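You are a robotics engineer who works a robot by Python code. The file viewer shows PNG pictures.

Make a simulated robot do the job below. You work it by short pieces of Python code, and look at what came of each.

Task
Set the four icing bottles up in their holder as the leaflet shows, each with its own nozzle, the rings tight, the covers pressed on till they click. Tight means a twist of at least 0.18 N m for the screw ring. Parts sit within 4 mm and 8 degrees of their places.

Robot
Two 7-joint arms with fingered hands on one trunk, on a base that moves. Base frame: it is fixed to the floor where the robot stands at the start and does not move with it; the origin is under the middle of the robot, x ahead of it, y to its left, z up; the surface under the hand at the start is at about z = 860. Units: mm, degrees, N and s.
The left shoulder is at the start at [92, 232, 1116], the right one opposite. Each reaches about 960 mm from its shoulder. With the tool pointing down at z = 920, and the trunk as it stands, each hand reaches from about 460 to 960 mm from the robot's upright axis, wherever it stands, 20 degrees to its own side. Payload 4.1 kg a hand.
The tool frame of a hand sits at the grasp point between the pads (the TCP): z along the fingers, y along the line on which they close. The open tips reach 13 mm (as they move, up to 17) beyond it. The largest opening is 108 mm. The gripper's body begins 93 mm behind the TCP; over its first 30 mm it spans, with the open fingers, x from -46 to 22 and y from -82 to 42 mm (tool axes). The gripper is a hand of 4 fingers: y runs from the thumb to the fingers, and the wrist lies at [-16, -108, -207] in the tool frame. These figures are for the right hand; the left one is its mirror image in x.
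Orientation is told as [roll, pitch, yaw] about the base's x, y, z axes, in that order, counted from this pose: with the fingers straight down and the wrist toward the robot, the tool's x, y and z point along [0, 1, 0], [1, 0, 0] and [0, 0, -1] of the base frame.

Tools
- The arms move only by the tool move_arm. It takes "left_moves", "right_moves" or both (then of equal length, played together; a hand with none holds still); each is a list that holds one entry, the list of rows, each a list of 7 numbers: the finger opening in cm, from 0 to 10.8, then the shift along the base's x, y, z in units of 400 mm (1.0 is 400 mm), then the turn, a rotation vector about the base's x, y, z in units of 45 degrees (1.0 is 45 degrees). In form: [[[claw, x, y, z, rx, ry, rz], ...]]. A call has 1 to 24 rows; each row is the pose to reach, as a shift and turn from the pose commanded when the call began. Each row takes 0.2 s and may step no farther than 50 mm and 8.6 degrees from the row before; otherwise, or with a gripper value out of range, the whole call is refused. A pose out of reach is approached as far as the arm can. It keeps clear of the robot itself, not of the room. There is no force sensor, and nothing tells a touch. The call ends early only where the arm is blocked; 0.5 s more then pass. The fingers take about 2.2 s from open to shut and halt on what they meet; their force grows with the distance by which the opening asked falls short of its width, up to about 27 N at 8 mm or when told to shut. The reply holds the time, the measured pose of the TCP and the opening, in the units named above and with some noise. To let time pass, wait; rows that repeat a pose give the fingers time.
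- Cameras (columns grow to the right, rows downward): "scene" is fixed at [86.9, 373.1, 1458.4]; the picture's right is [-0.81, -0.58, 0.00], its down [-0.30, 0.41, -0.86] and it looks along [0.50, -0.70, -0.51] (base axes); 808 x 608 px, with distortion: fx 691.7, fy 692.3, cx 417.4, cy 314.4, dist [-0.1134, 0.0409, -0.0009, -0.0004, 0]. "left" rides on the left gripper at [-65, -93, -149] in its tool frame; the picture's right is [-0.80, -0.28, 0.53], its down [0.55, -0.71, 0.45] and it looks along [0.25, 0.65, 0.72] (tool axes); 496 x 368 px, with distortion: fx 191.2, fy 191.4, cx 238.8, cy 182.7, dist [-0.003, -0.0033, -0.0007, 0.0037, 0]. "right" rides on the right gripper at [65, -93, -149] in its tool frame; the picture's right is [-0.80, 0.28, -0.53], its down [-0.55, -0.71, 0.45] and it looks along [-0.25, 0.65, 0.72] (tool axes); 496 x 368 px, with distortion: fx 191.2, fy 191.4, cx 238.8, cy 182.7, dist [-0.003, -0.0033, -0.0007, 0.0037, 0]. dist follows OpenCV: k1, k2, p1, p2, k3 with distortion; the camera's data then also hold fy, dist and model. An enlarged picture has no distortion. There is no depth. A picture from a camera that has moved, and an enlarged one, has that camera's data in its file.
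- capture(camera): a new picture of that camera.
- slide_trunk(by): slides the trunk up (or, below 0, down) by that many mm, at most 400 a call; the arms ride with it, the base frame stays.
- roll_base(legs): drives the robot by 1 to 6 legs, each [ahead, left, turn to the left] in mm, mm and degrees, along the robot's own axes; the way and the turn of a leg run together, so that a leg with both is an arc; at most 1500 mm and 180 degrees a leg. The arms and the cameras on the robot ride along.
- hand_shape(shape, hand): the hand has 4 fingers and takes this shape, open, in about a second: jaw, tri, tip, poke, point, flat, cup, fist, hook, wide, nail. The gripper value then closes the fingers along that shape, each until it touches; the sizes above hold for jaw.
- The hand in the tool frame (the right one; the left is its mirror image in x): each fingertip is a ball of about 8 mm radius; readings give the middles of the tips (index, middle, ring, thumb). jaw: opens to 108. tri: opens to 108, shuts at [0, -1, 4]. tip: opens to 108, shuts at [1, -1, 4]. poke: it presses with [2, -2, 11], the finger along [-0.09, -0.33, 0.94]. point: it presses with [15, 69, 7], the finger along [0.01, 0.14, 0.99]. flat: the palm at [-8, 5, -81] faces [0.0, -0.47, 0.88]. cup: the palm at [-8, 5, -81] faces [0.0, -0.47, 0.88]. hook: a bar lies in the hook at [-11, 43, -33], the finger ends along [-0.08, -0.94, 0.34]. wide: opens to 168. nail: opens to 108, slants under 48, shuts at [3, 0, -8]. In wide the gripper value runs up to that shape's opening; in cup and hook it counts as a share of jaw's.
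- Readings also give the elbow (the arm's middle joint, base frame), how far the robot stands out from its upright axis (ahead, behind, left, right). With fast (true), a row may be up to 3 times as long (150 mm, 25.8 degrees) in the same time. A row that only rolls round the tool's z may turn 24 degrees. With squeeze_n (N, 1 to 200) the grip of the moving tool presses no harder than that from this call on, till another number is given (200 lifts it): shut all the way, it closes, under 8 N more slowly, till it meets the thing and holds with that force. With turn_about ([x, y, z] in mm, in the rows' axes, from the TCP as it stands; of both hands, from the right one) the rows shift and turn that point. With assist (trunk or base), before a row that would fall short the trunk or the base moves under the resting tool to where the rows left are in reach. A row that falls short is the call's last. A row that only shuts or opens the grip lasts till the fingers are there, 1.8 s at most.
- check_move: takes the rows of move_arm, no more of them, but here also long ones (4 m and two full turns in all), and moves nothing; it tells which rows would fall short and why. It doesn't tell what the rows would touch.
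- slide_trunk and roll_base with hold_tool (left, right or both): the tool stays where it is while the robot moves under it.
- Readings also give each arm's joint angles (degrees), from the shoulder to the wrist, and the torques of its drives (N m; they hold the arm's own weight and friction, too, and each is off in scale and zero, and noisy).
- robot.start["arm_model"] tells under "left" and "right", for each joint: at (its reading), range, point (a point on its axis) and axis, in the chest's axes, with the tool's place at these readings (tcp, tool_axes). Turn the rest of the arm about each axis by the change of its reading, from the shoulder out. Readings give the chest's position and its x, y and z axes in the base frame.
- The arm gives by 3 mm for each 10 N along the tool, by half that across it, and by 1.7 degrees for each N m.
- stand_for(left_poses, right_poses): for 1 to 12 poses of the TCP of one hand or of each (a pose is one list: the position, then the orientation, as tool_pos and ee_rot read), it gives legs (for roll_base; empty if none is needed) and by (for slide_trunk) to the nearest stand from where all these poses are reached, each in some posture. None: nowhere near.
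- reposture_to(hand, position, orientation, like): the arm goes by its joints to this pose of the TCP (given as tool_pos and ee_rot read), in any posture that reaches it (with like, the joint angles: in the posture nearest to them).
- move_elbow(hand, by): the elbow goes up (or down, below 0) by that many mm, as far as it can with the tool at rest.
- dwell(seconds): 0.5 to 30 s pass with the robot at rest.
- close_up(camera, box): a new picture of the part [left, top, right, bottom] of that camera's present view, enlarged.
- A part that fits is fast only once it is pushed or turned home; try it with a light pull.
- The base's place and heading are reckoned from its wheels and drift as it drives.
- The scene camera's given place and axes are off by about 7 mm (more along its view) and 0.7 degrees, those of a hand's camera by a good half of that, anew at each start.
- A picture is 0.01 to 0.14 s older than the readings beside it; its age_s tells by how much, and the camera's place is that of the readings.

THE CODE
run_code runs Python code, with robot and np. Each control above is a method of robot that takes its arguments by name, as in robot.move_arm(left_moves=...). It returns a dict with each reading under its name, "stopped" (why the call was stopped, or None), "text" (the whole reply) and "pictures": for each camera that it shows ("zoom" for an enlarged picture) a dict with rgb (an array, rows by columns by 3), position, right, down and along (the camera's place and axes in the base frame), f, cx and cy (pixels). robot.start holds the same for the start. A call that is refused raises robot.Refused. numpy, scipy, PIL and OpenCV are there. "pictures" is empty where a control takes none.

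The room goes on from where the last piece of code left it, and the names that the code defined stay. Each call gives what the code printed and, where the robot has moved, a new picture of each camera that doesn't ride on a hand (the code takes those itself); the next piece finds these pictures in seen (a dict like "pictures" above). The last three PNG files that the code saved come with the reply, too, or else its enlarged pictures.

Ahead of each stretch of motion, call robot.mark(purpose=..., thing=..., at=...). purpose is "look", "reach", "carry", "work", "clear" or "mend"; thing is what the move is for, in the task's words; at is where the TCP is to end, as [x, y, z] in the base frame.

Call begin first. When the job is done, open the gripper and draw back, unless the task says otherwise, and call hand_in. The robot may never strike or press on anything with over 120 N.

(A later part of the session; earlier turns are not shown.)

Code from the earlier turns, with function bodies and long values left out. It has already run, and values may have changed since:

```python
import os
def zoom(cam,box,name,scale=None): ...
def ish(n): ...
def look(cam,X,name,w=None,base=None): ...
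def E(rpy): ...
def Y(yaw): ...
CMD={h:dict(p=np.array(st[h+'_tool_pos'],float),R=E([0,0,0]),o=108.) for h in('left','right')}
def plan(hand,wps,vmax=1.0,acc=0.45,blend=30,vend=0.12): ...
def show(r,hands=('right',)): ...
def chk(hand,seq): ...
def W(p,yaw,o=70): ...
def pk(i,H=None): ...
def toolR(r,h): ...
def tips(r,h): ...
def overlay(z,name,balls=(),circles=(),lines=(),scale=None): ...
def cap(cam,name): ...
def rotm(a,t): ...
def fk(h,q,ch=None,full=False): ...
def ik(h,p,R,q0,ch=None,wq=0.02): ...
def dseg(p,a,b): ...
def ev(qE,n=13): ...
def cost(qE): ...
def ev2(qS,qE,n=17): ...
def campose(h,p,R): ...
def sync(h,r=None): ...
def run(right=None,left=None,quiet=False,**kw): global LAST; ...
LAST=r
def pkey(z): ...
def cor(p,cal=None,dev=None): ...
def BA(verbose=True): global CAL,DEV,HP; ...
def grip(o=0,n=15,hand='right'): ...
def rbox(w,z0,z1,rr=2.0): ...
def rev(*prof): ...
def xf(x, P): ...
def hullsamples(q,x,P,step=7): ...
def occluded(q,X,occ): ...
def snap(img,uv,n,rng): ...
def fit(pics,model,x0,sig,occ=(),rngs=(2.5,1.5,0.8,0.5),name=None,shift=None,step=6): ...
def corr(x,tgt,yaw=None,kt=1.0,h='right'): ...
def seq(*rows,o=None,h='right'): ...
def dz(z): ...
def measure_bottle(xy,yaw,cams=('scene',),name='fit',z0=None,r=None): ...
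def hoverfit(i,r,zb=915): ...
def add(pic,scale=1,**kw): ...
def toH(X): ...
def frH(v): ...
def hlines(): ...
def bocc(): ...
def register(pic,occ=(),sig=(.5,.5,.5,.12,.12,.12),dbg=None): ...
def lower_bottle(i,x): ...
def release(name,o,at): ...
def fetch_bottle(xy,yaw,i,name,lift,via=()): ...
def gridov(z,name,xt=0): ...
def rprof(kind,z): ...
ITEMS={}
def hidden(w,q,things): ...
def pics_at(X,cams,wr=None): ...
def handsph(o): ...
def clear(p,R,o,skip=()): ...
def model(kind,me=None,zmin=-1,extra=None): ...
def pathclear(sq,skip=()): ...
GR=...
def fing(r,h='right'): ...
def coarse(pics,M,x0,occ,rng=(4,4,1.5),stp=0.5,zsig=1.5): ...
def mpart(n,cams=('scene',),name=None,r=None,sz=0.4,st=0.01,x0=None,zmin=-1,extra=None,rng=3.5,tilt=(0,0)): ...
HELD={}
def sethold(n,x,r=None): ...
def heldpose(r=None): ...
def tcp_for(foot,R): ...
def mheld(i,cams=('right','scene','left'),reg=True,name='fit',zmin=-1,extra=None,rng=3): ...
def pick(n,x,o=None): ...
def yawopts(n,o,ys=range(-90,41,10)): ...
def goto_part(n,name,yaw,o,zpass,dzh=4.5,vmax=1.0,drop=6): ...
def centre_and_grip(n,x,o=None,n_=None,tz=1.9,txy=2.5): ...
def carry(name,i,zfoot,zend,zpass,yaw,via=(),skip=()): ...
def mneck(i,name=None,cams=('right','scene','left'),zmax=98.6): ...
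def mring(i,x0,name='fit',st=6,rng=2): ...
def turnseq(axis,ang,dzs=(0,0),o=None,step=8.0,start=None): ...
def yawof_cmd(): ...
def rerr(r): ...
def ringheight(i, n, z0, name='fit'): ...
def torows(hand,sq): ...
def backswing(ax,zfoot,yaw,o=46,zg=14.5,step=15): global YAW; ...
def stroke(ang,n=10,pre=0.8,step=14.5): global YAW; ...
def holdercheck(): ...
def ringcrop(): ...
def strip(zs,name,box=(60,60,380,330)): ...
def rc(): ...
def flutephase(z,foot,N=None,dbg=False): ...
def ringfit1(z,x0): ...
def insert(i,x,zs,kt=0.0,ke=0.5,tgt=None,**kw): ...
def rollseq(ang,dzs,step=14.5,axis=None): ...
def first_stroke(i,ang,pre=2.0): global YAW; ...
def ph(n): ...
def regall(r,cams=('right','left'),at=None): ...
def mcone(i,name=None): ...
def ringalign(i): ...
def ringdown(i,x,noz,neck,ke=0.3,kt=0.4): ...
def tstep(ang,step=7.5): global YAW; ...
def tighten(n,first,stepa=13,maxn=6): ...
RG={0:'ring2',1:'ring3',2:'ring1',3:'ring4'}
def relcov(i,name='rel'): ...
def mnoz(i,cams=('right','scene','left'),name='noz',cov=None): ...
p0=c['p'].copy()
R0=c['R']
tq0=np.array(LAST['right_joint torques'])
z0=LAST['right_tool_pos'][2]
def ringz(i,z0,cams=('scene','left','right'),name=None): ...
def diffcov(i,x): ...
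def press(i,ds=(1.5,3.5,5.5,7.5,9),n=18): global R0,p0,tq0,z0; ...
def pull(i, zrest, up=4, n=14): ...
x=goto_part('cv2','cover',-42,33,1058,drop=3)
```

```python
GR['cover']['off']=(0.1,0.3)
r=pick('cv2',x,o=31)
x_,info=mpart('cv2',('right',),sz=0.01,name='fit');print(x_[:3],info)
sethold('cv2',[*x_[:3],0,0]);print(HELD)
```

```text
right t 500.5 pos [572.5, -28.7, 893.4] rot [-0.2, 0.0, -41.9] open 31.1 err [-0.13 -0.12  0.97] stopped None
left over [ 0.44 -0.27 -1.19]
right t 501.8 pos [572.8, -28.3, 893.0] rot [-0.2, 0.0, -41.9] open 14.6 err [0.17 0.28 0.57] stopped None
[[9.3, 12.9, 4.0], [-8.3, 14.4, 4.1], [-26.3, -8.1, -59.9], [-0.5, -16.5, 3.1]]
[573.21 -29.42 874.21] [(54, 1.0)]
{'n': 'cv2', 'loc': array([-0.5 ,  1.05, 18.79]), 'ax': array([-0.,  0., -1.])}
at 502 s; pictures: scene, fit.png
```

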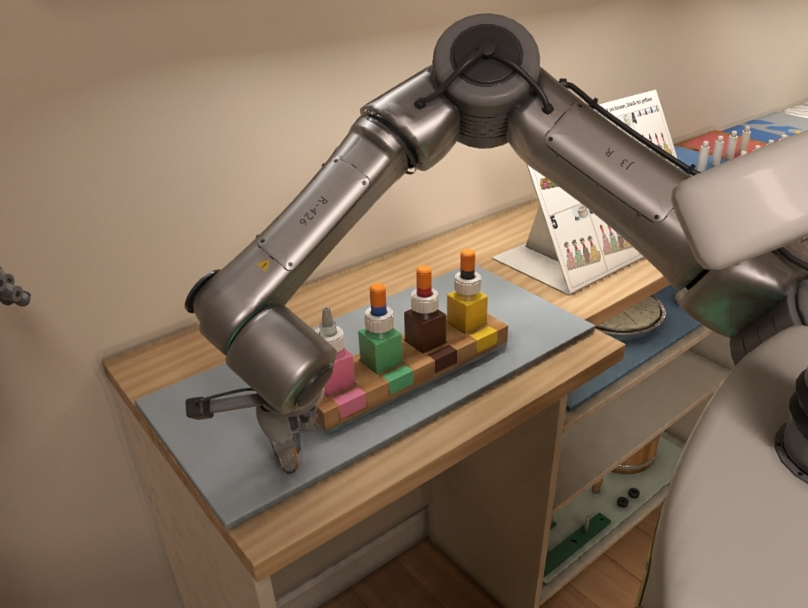

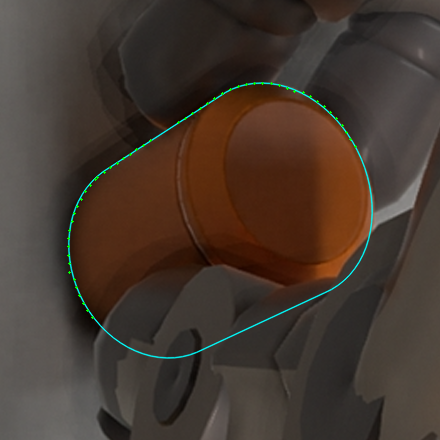

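```python
HELD['loc']=np.array([-0.3,1.0,19.0]);HELD['ax']=np.array([0,0,-1.])
r=carry('cover',0,1026.5,1000.3,1037,-14,skip=('silver',))
x=mheld(0)
d=diffcov(0,x);print(r['right_fingertips'])
z=look('scene',np.array([*ITEMS['b0'][1][:2],1020]),'z_s',w=80)
```

```text
clear ((37.4, 'cp1'), 9)
right t 505.3 pos [606.5, -151.7, 1043.6] rot [0.0, 0.1, -13.9] open 12.1 err [ 0.6  -1.53 -1.9 ] stopped None
[123.9, 61.7, -106.5, 104.8, -93.6, 68.1, -98.1] 12.1
[('right', (array([ 0.41, -0.44, -0.39,  0.06,  0.14, -0.06]), 218, 0.76)), ('left', (array([ 0.4 , -0.46,  0.37,  0.05, -0.09,  0.02]), 371, 0.48))]
held [ 608.68 -151.17 1024.7     0.59    1.78] [(44, 0.89), (49, 0.73), (35, 0.71)] vs predicted [1.31 1.05 0.1 ] offset [ 1.88 -0.47]
nozzle ('scene',) [ 608.43 -152.35  983.02] [(58, 0.9)]
scene cover [ 608.84 -150.67 1024.72] [(51, 0.98)] diff [0.41 1.68]
nozzle ('left',) [ 607.12 -153.    983.05] [(39, 0.62)]
left cover [ 608.36 -151.34 1024.63] [(35, 0.91)] diff [1.24 1.66]
nozzle ('right',) [ 606.93 -151.32  983.  ] [(25, 0.92)]
right cover [ 608.66 -151.29 1024.74] [(46, 0.91)] diff [1.73 0.03]
diff [1.18 0.96]
[[10.3, 12.0, 3.9], [-10.3, 13.6, 3.9], [-27.1, -4.6, -71.0], [0.3, -14.4, 3.1]]
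at 505 s; pictures: scene, fit.png, z_s.png
```

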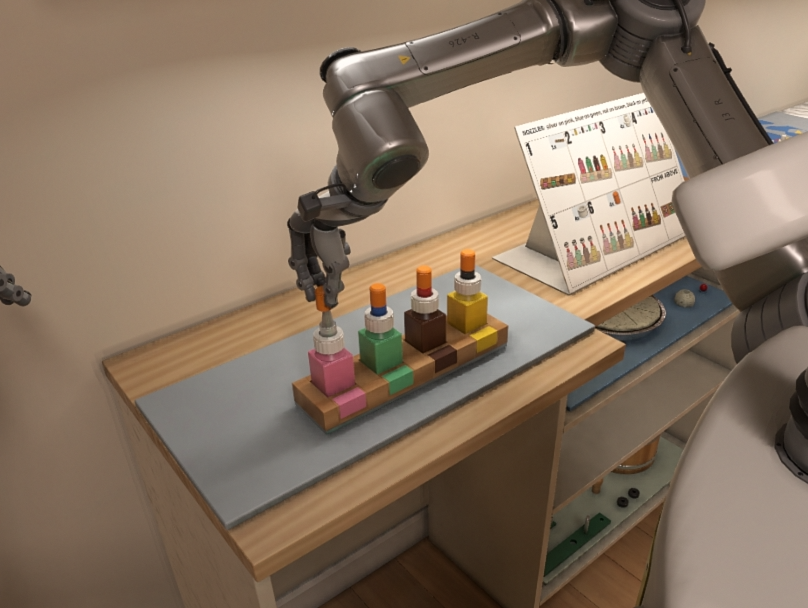

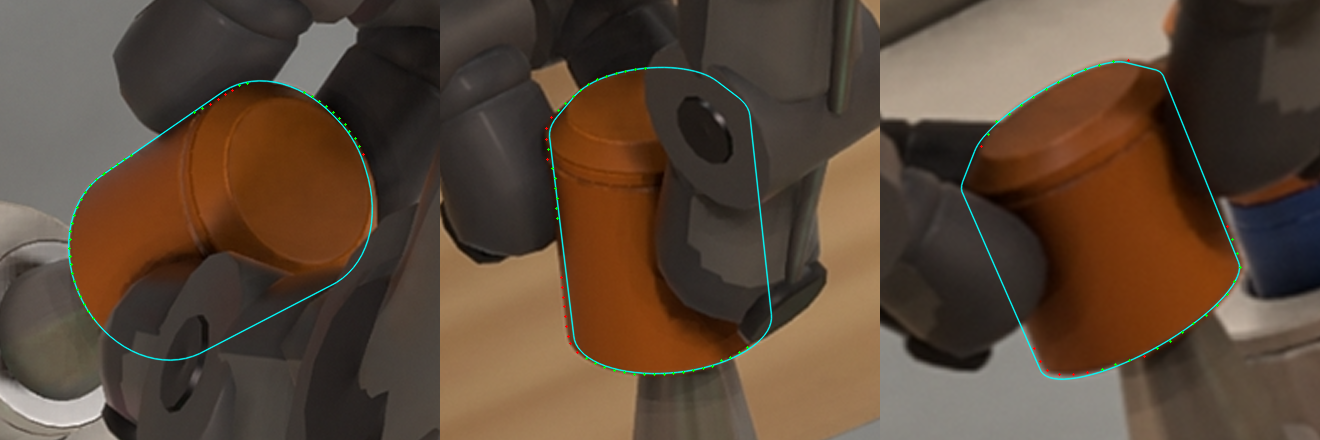

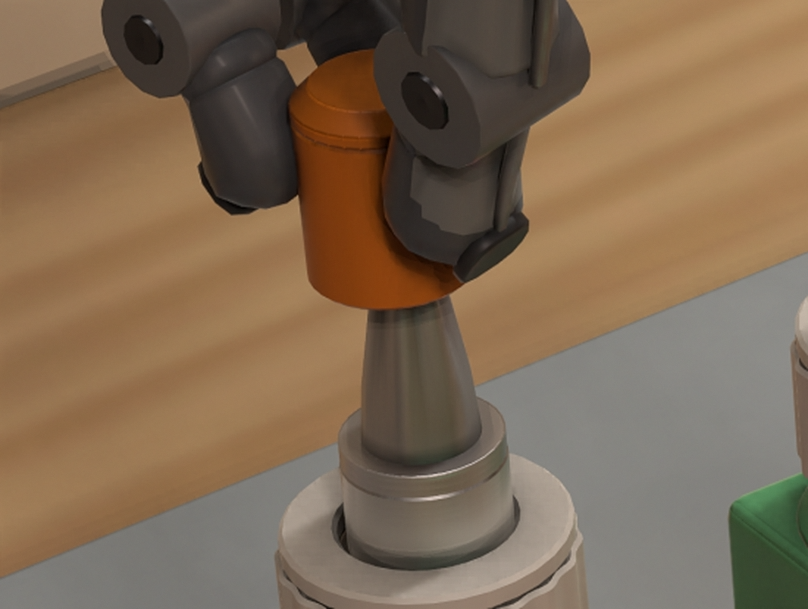

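```python
x=np.r_[x[:3],0.3,1.3,0];d=np.array([1.3,0.75])
r=insert(0,x,[1018,1011,1005,1002],kt=0.6,ke=0.6,tgt=np.r_[x[:2]-d,0])
print(r['right_fingertips'])
z=look('scene',np.array([*ITEMS['b0'][1][:2],1005]),'z_s',w=80)
z=look('left',np.array([*ITEMS['b0'][1][:2],1005]),'z_l',w=55)
z=look('right',np.array([*ITEMS['b0'][1][:2],1005]),'z_r',w=110)
```

```text
right t 506.6 pos [604.3, -151.2, 1022.3] rot [0.0, -0.7, -13.9] open 12.6 err [-0.38  0.57  0.69] stopped None
err change [-0.98  2.1   2.59] torques [19.55, 0.88, 7.92, -5.3, 0.36, 0.07, 0.18]
[[10.3, 12.0, 3.9], [-10.3, 13.6, 3.9], [-27.1, -4.6, -71.0], [0.2, -13.4, 3.0]]
at 507 s; pictures: scene, z_s.png, z_l.png, z_r.png
```

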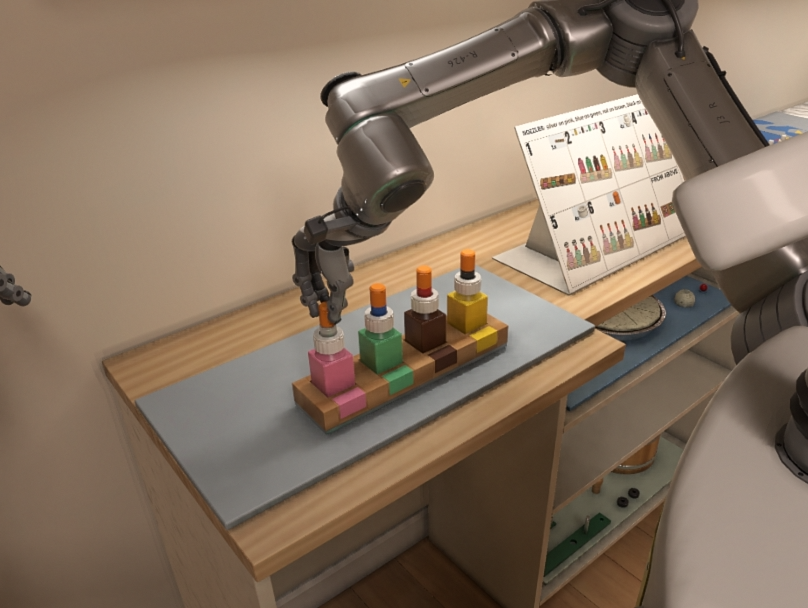

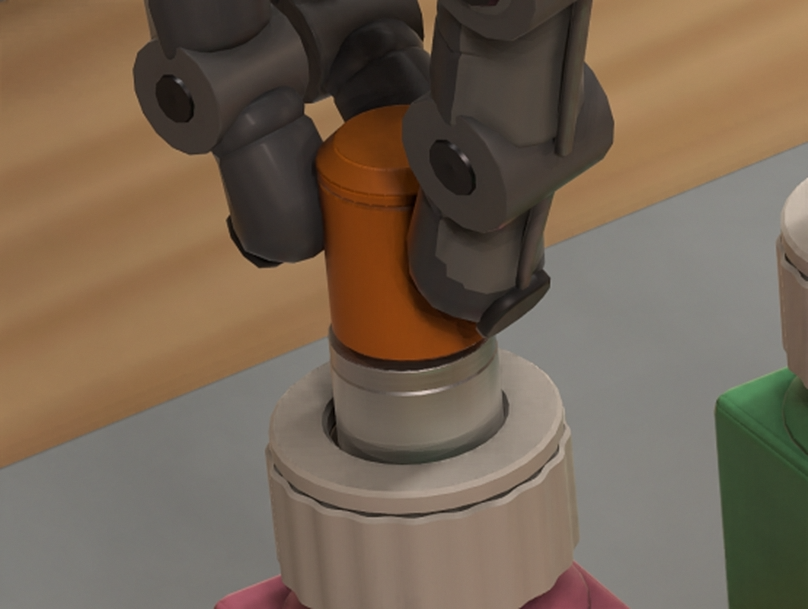

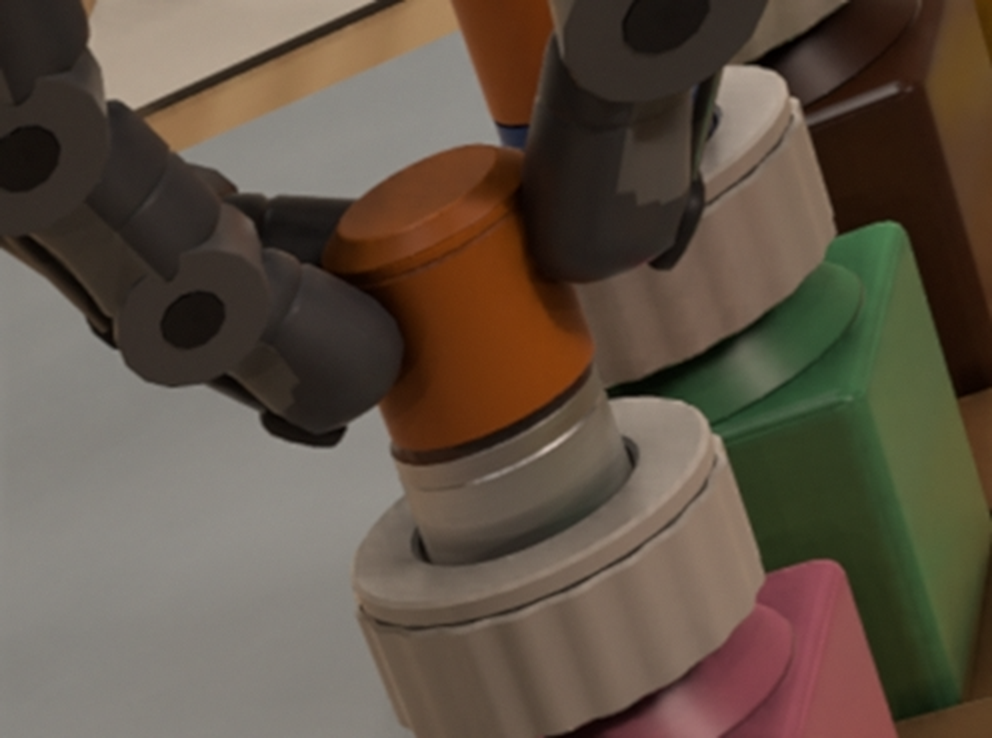

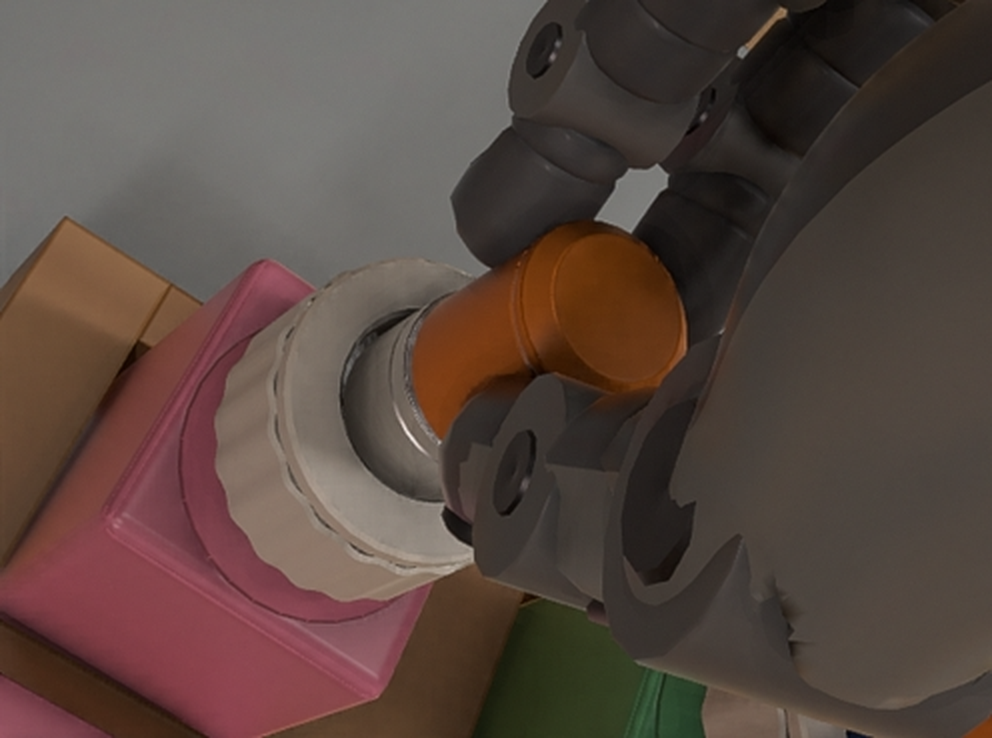

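```python
r=press(0,ds=(1.5,3.5,5.5,7.3,8.5),n=17)
```

```text
right t 508.1 pos [605.4, -150.8, 1018.7] rot [0.2, -1.0, -14.0] open 13.4 err [0.72 0.97 5.59] stopped None
dz meas -3.599999999999909 dtorque [-7.47 -2.8  -4.21  3.42  1.14  0.17 -0.09] [[9.7, 13.4, 4.7], [-9.9, 13.1, 3.3], [-27.1, -4.6, -71.0], [0.2, -13.4, 3.0]]
at 508 s; pictures: scene, z_s.png, z_l.png
```

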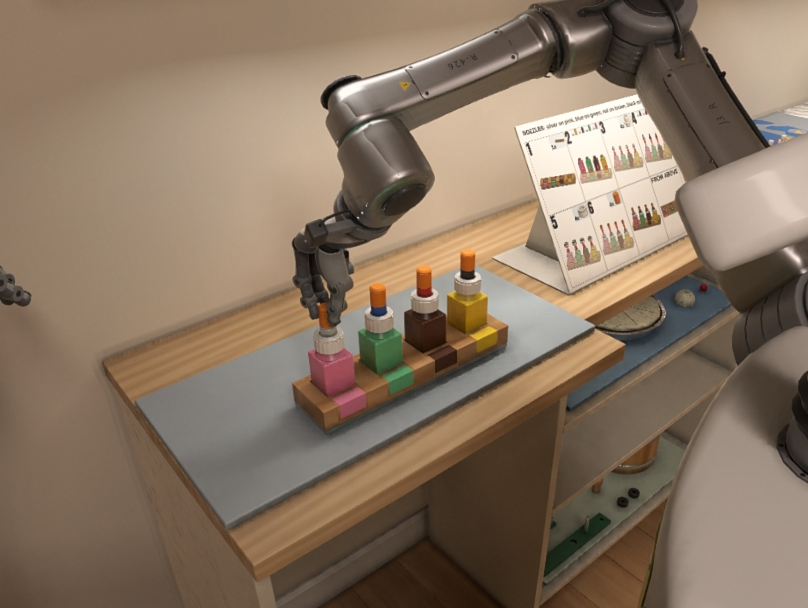

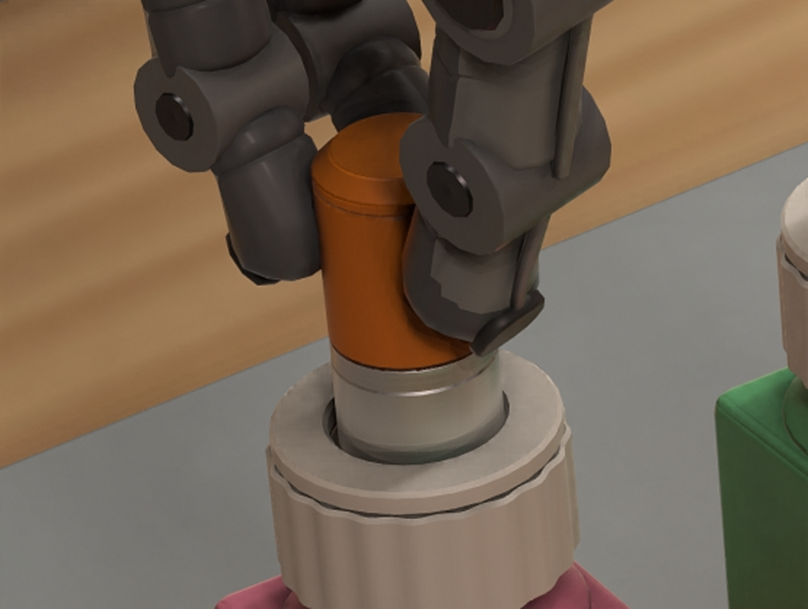

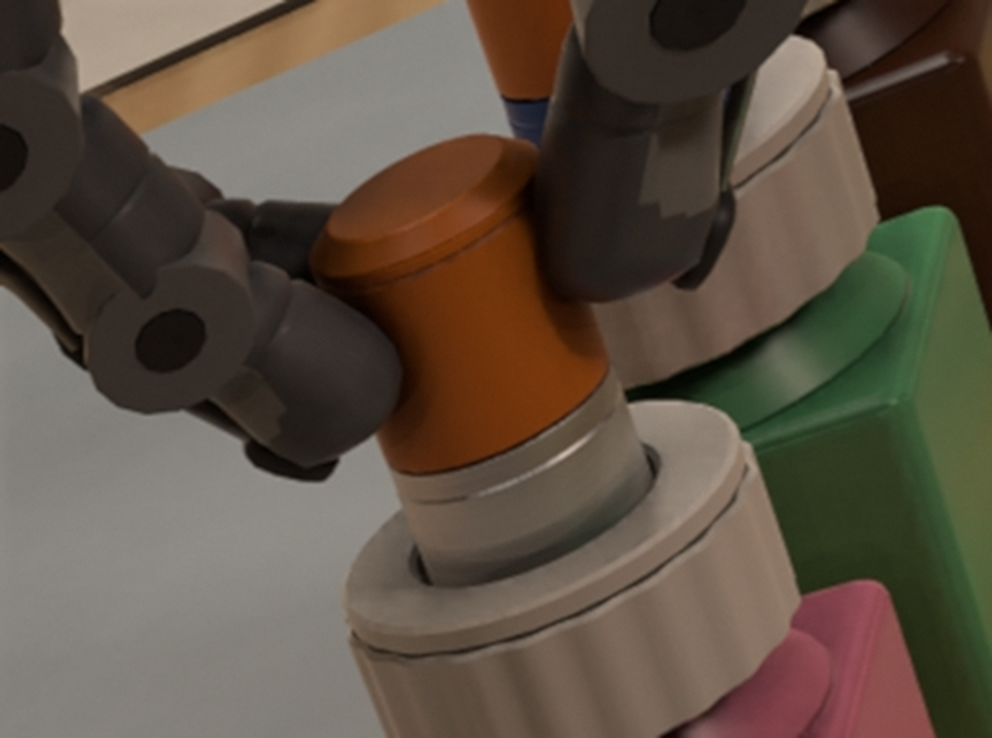

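```python
r=pull(0,-1.8,up=4.3,n=12)
```

```text
right t 509.4 pos [605.2, -151.9, 1021.7] rot [0.1, -0.7, -13.8] open 11.6 err [ 0.52 -0.13 -2.41] stopped None
dz meas -0.599999999999909 dtorque [ 2.21  0.4   1.55 -0.97 -0.24 -0.21  0.15] [[8.7, 12.4, 4.6], [-10.0, 12.9, 4.1], [-27.1, -4.6, -71.0], [-0.7, -14.8, 1.9]]
at 509 s; pictures: scene, z_s.png, z_l.png
```

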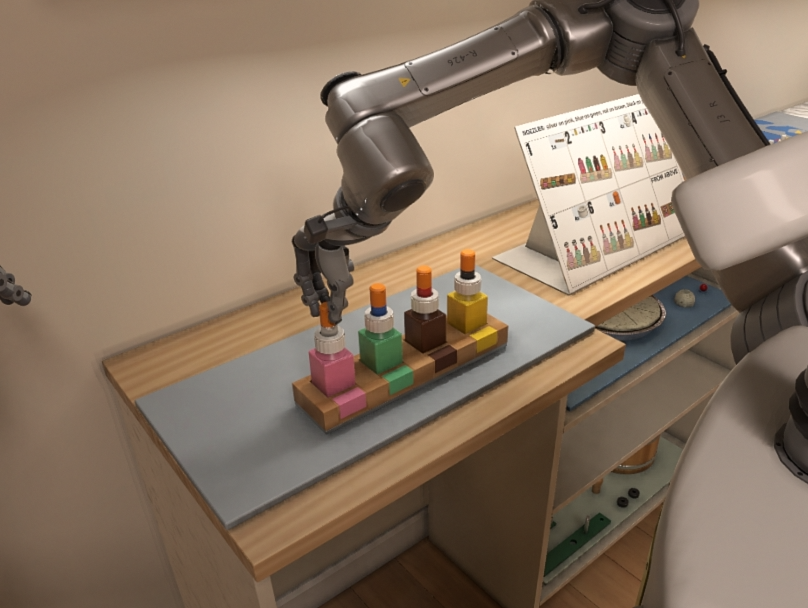

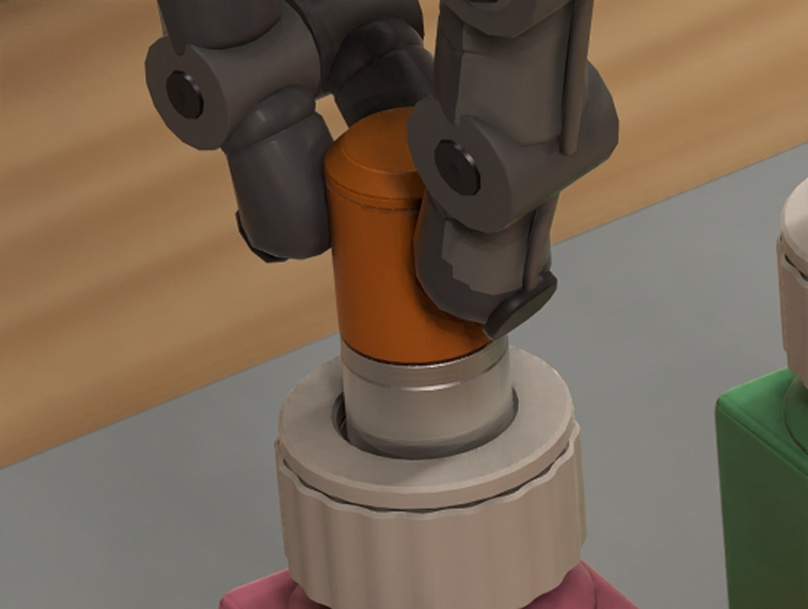

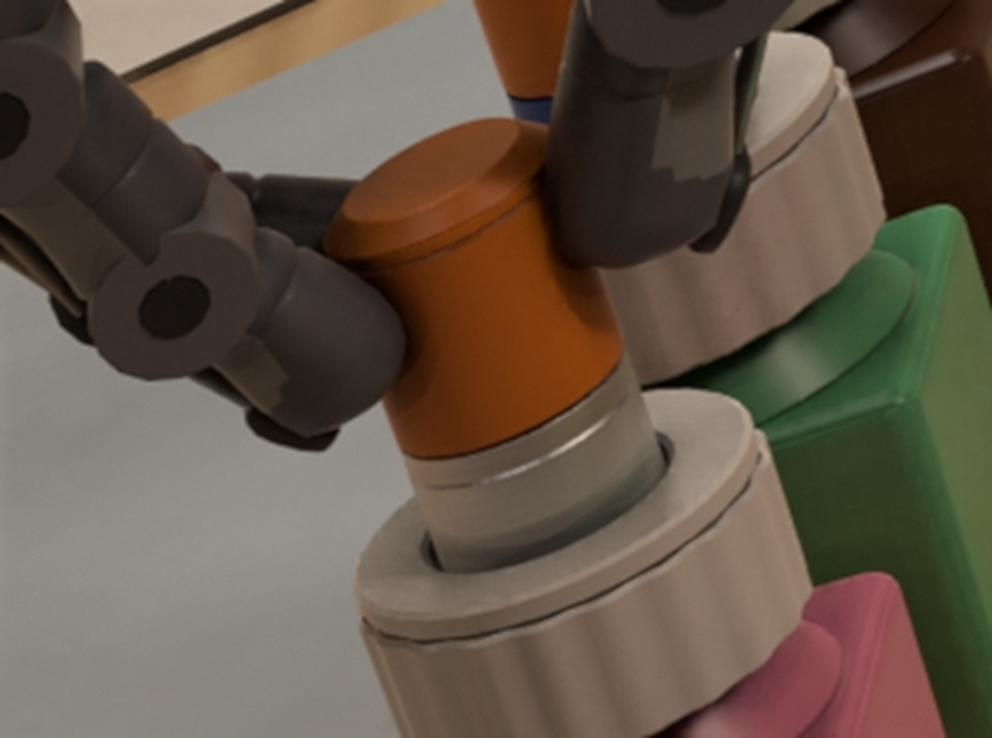

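```python
r=run(right=seq((p0+dz(5.0),R0),o=0))
print('dz meas',r['right_tool_pos'][2]-z0,'dtorque',np.array(r['right_joint torques'])-tq0,r['right_fingertips'])
z=look('scene',np.array([*ITEMS['b0'][1][:2],1005]),'z_s',w=80)
z=look('left',np.array([*ITEMS['b0'][1][:2],1005]),'z_l',w=50)
```

```text
right t 510.1 pos [604.0, -152.4, 1026.6] rot [0.1, -0.8, -13.9] open 13.0 err [-0.68 -0.63 -0.01] stopped None
dz meas 4.2999999999999545 dtorque [ 0.77 -0.35  1.   -1.57 -0.13 -0.26  0.07] [[8.7, 12.4, 4.6], [-10.0, 12.9, 4.1], [-27.1, -4.6, -71.0], [-0.1, -15.5, 2.7]]
at 510 s; pictures: scene, z_s.png, z_l.png
```

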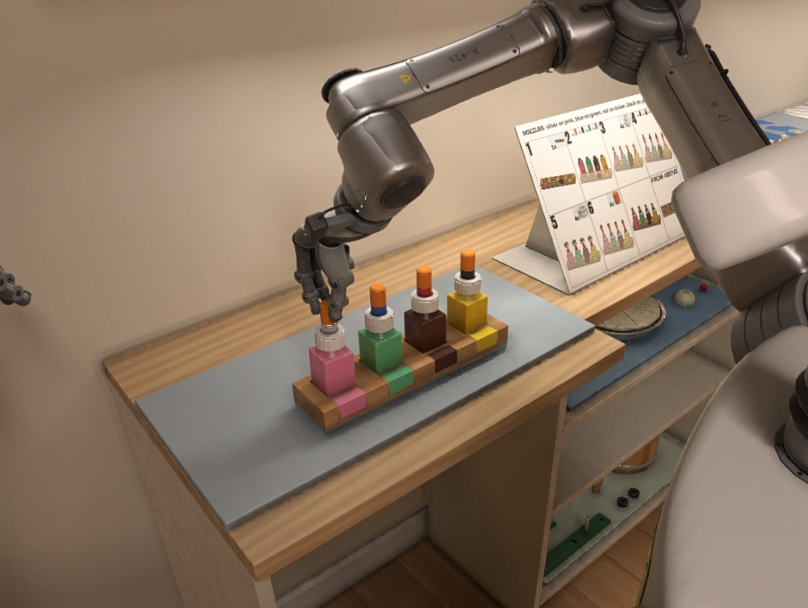

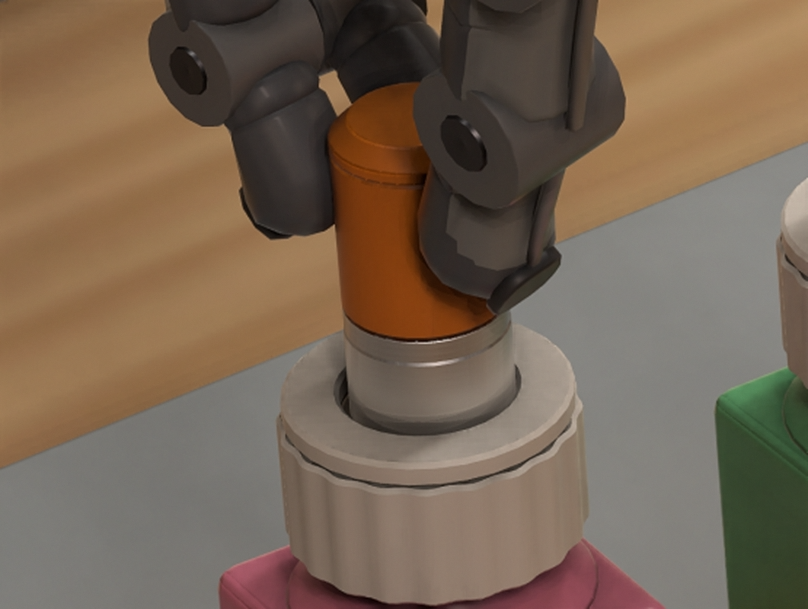

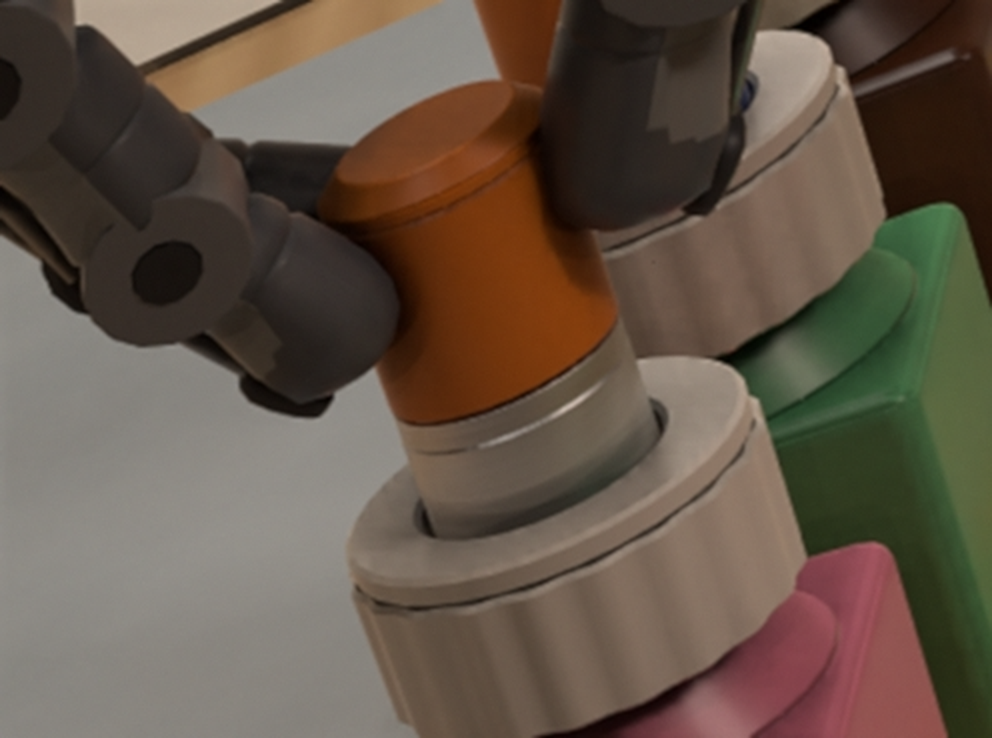

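```python
r=run(right=seq(*[(p0+dz(d),R0) for d in (2.5,0.3,-1.2)],o=0))
end=np.array([520,-200,1150.])
release('cover',40,end)
ITEMS['cv2']=('cover',np.array([607.0,-151.5,1000.8]))
c=CMD['right']
sr=plan('right',[(np.array([*c['p'][:2],1075]),c['R'],44),(end,Y(-14),80)],blend=22,vmax=1.0)
tx=chk('right',sr);print(tx[:80],pathclear(sr,()));assert tx.startswith('every')
r=run(right=sr)
z=look('scene',np.array([575,-262,950.]),'z_all',w=280)
z=look('right',np.array([575,-262,950.]),'z_r',w=260)
z=look('left',np.array([585,-230,960.]),'z_l',w=130)
```

```text
right t 511.2 pos [605.1, -150.9, 1021.1] rot [0.1, -0.8, -13.8] open 13.0 err [0.42 0.87 0.69] stopped None
every row is in reach
right fingertips at the last pose, as now bent (base frame ((9.1, 'cv2'), 0)
right t 514.5 pos [521.4, -199.1, 1149.4] rot [0.1, -0.1, -13.9] open 78.5 err [ 1.4  0.9 -0.6] stopped None
at 514 s; pictures: scene, z_all.png, z_r.png, z_l.png
```

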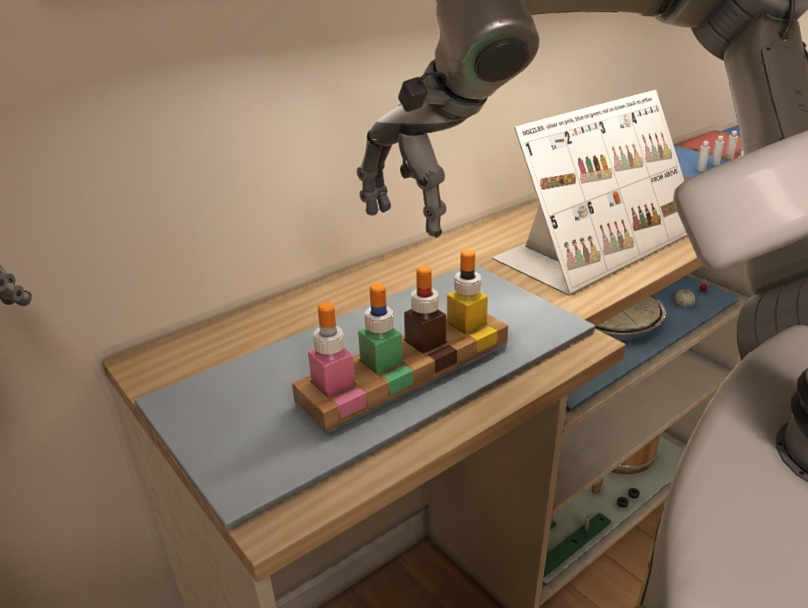

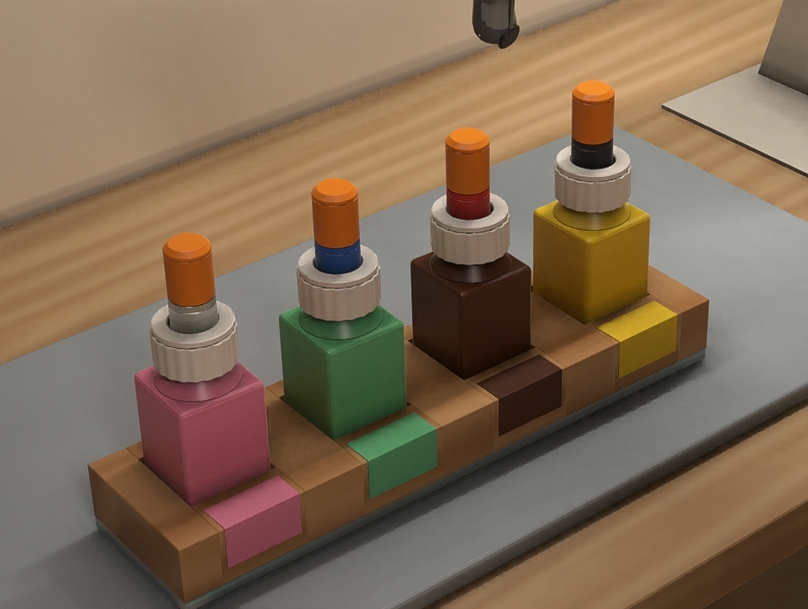

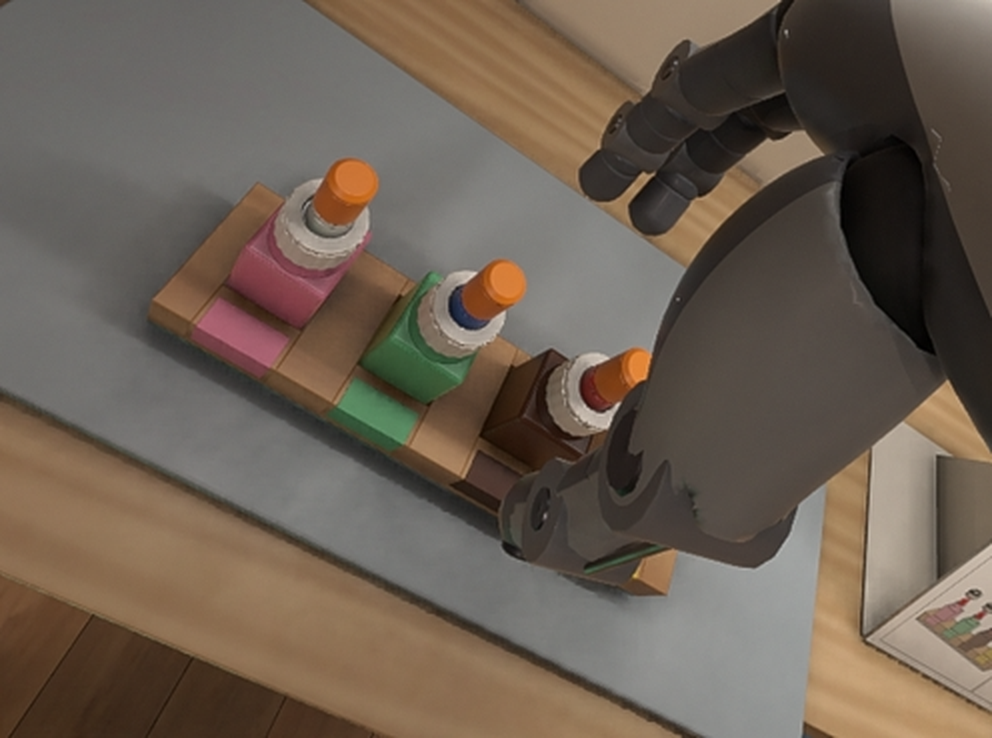

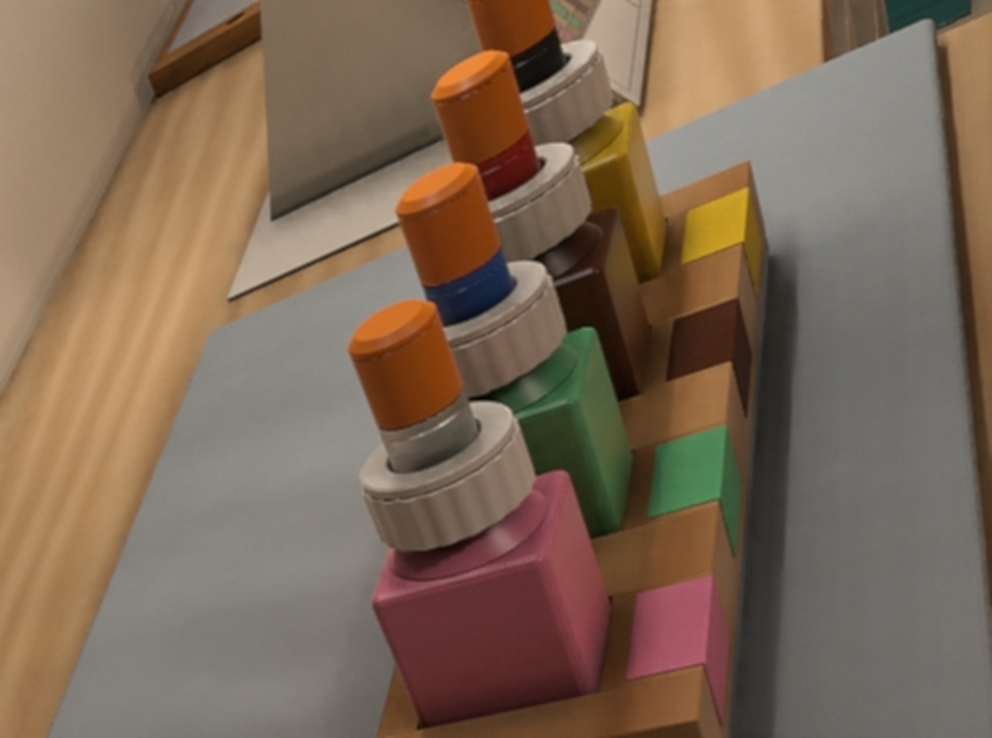

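```python
print(regall(LAST,('left',)))
CV={0:'cv2',1:'cv1',2:'cv3',3:'cv4'}
for i in range(4):
    b=ITEMS['b%d'%i][1]
    ITEMS[CV[i]]=('cover',np.array([*b[:2],1000.8]))
    xc,ic=mpart(CV[i],('scene','left'),sz=0.6,st=1.5,rng=2)
    ITEMS[RG[i]]=('ring',np.array([*xc[:2],969.2]))
    xr,ir=mpart(RG[i],('scene','left'),sz=0.6,st=1.5,rng=2)
    print(i,'pocket',np.round(pk(i),1),'cover',xc[:5],ic,'ring',xr[:5],ir)
holdercheck()
for f in os.listdir('.'):
    pass
z=zoom('scene',[505,85,690,295],'z_leaf')
z=look('scene',np.array([596,-188,975.]),'z_a',w=135)
z=look('scene',np.array([553,-338,975.]),'z_b',w=135)
```

```text
[('left', (array([ 0.44, -0.66,  0.41,  0.14, -0.12,  0.06]), 371, 0.44))]
0 pocket [ 607.1 -150.9] cover [ 606.86 -150.84 1001.76   -0.57   -0.53] [(89, 1.0), (60, 0.9)] ring [ 606.88 -150.05  969.18    0.3     0.21] [(179, 0.82), (118, 0.67)]
1 pocket [ 585.4 -225.8] cover [ 584.94 -225.02 1002.07   -0.31   -0.48] [(85, 0.96), (56, 0.89)] ring [ 584.84 -224.89  969.15    0.34    0.42] [(170, 0.79), (73, 0.6)]
2 pocket [ 563.8 -300.7] cover [ 564.05 -299.03 1002.11   -0.17   -0.57] [(82, 0.99), (52, 0.71)] ring [ 563.27 -299.32  969.25    0.37    0.37] [(160, 0.78), (65, 0.58)]
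3 pocket [ 542.1 -375.7] cover [ 542.14 -375.35 1001.79    0.52   -0.01] [(78, 0.97), (44, 0.8)] ring [ 541.25 -375.43  969.16    0.27    0.3 ] [(151, 0.78), (56, 0.57)]
holder shift at both ends [array([0.38, 0.14]), array([0.35, 0.03])] (380, 0.96)
at 514 s; pictures: z_leaf.png, z_a.png, z_b.png
```

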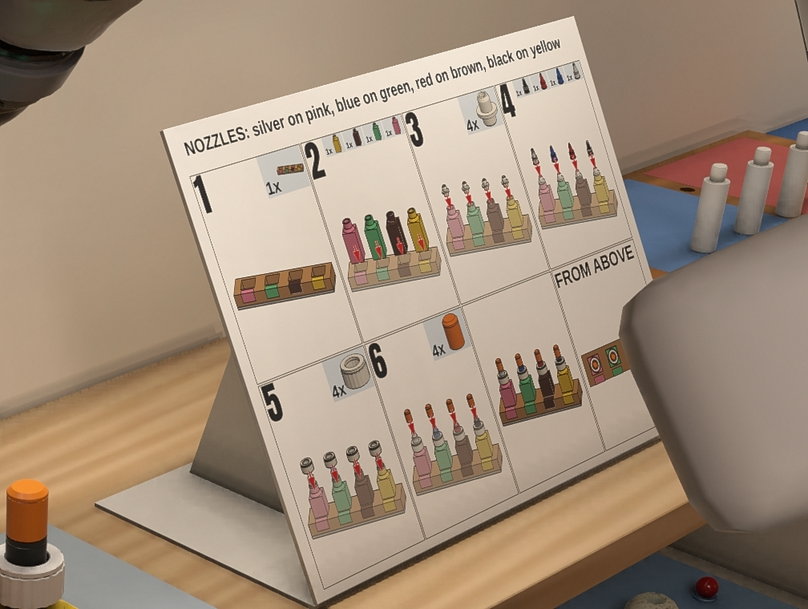

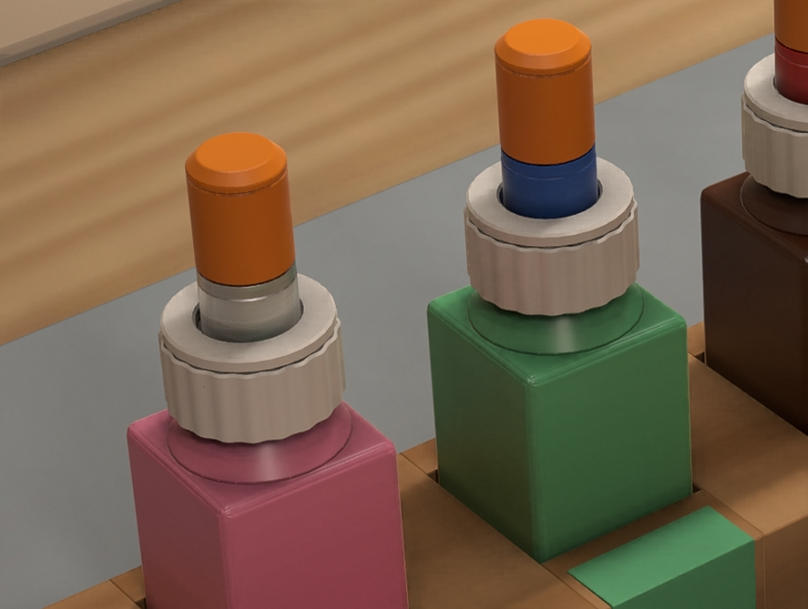

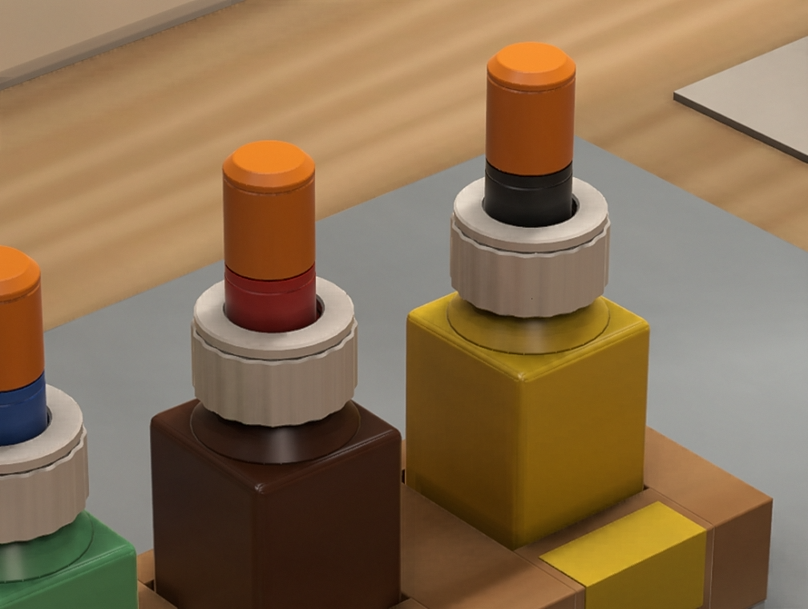

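Request:
hand_in()

```text
Handed in.
```

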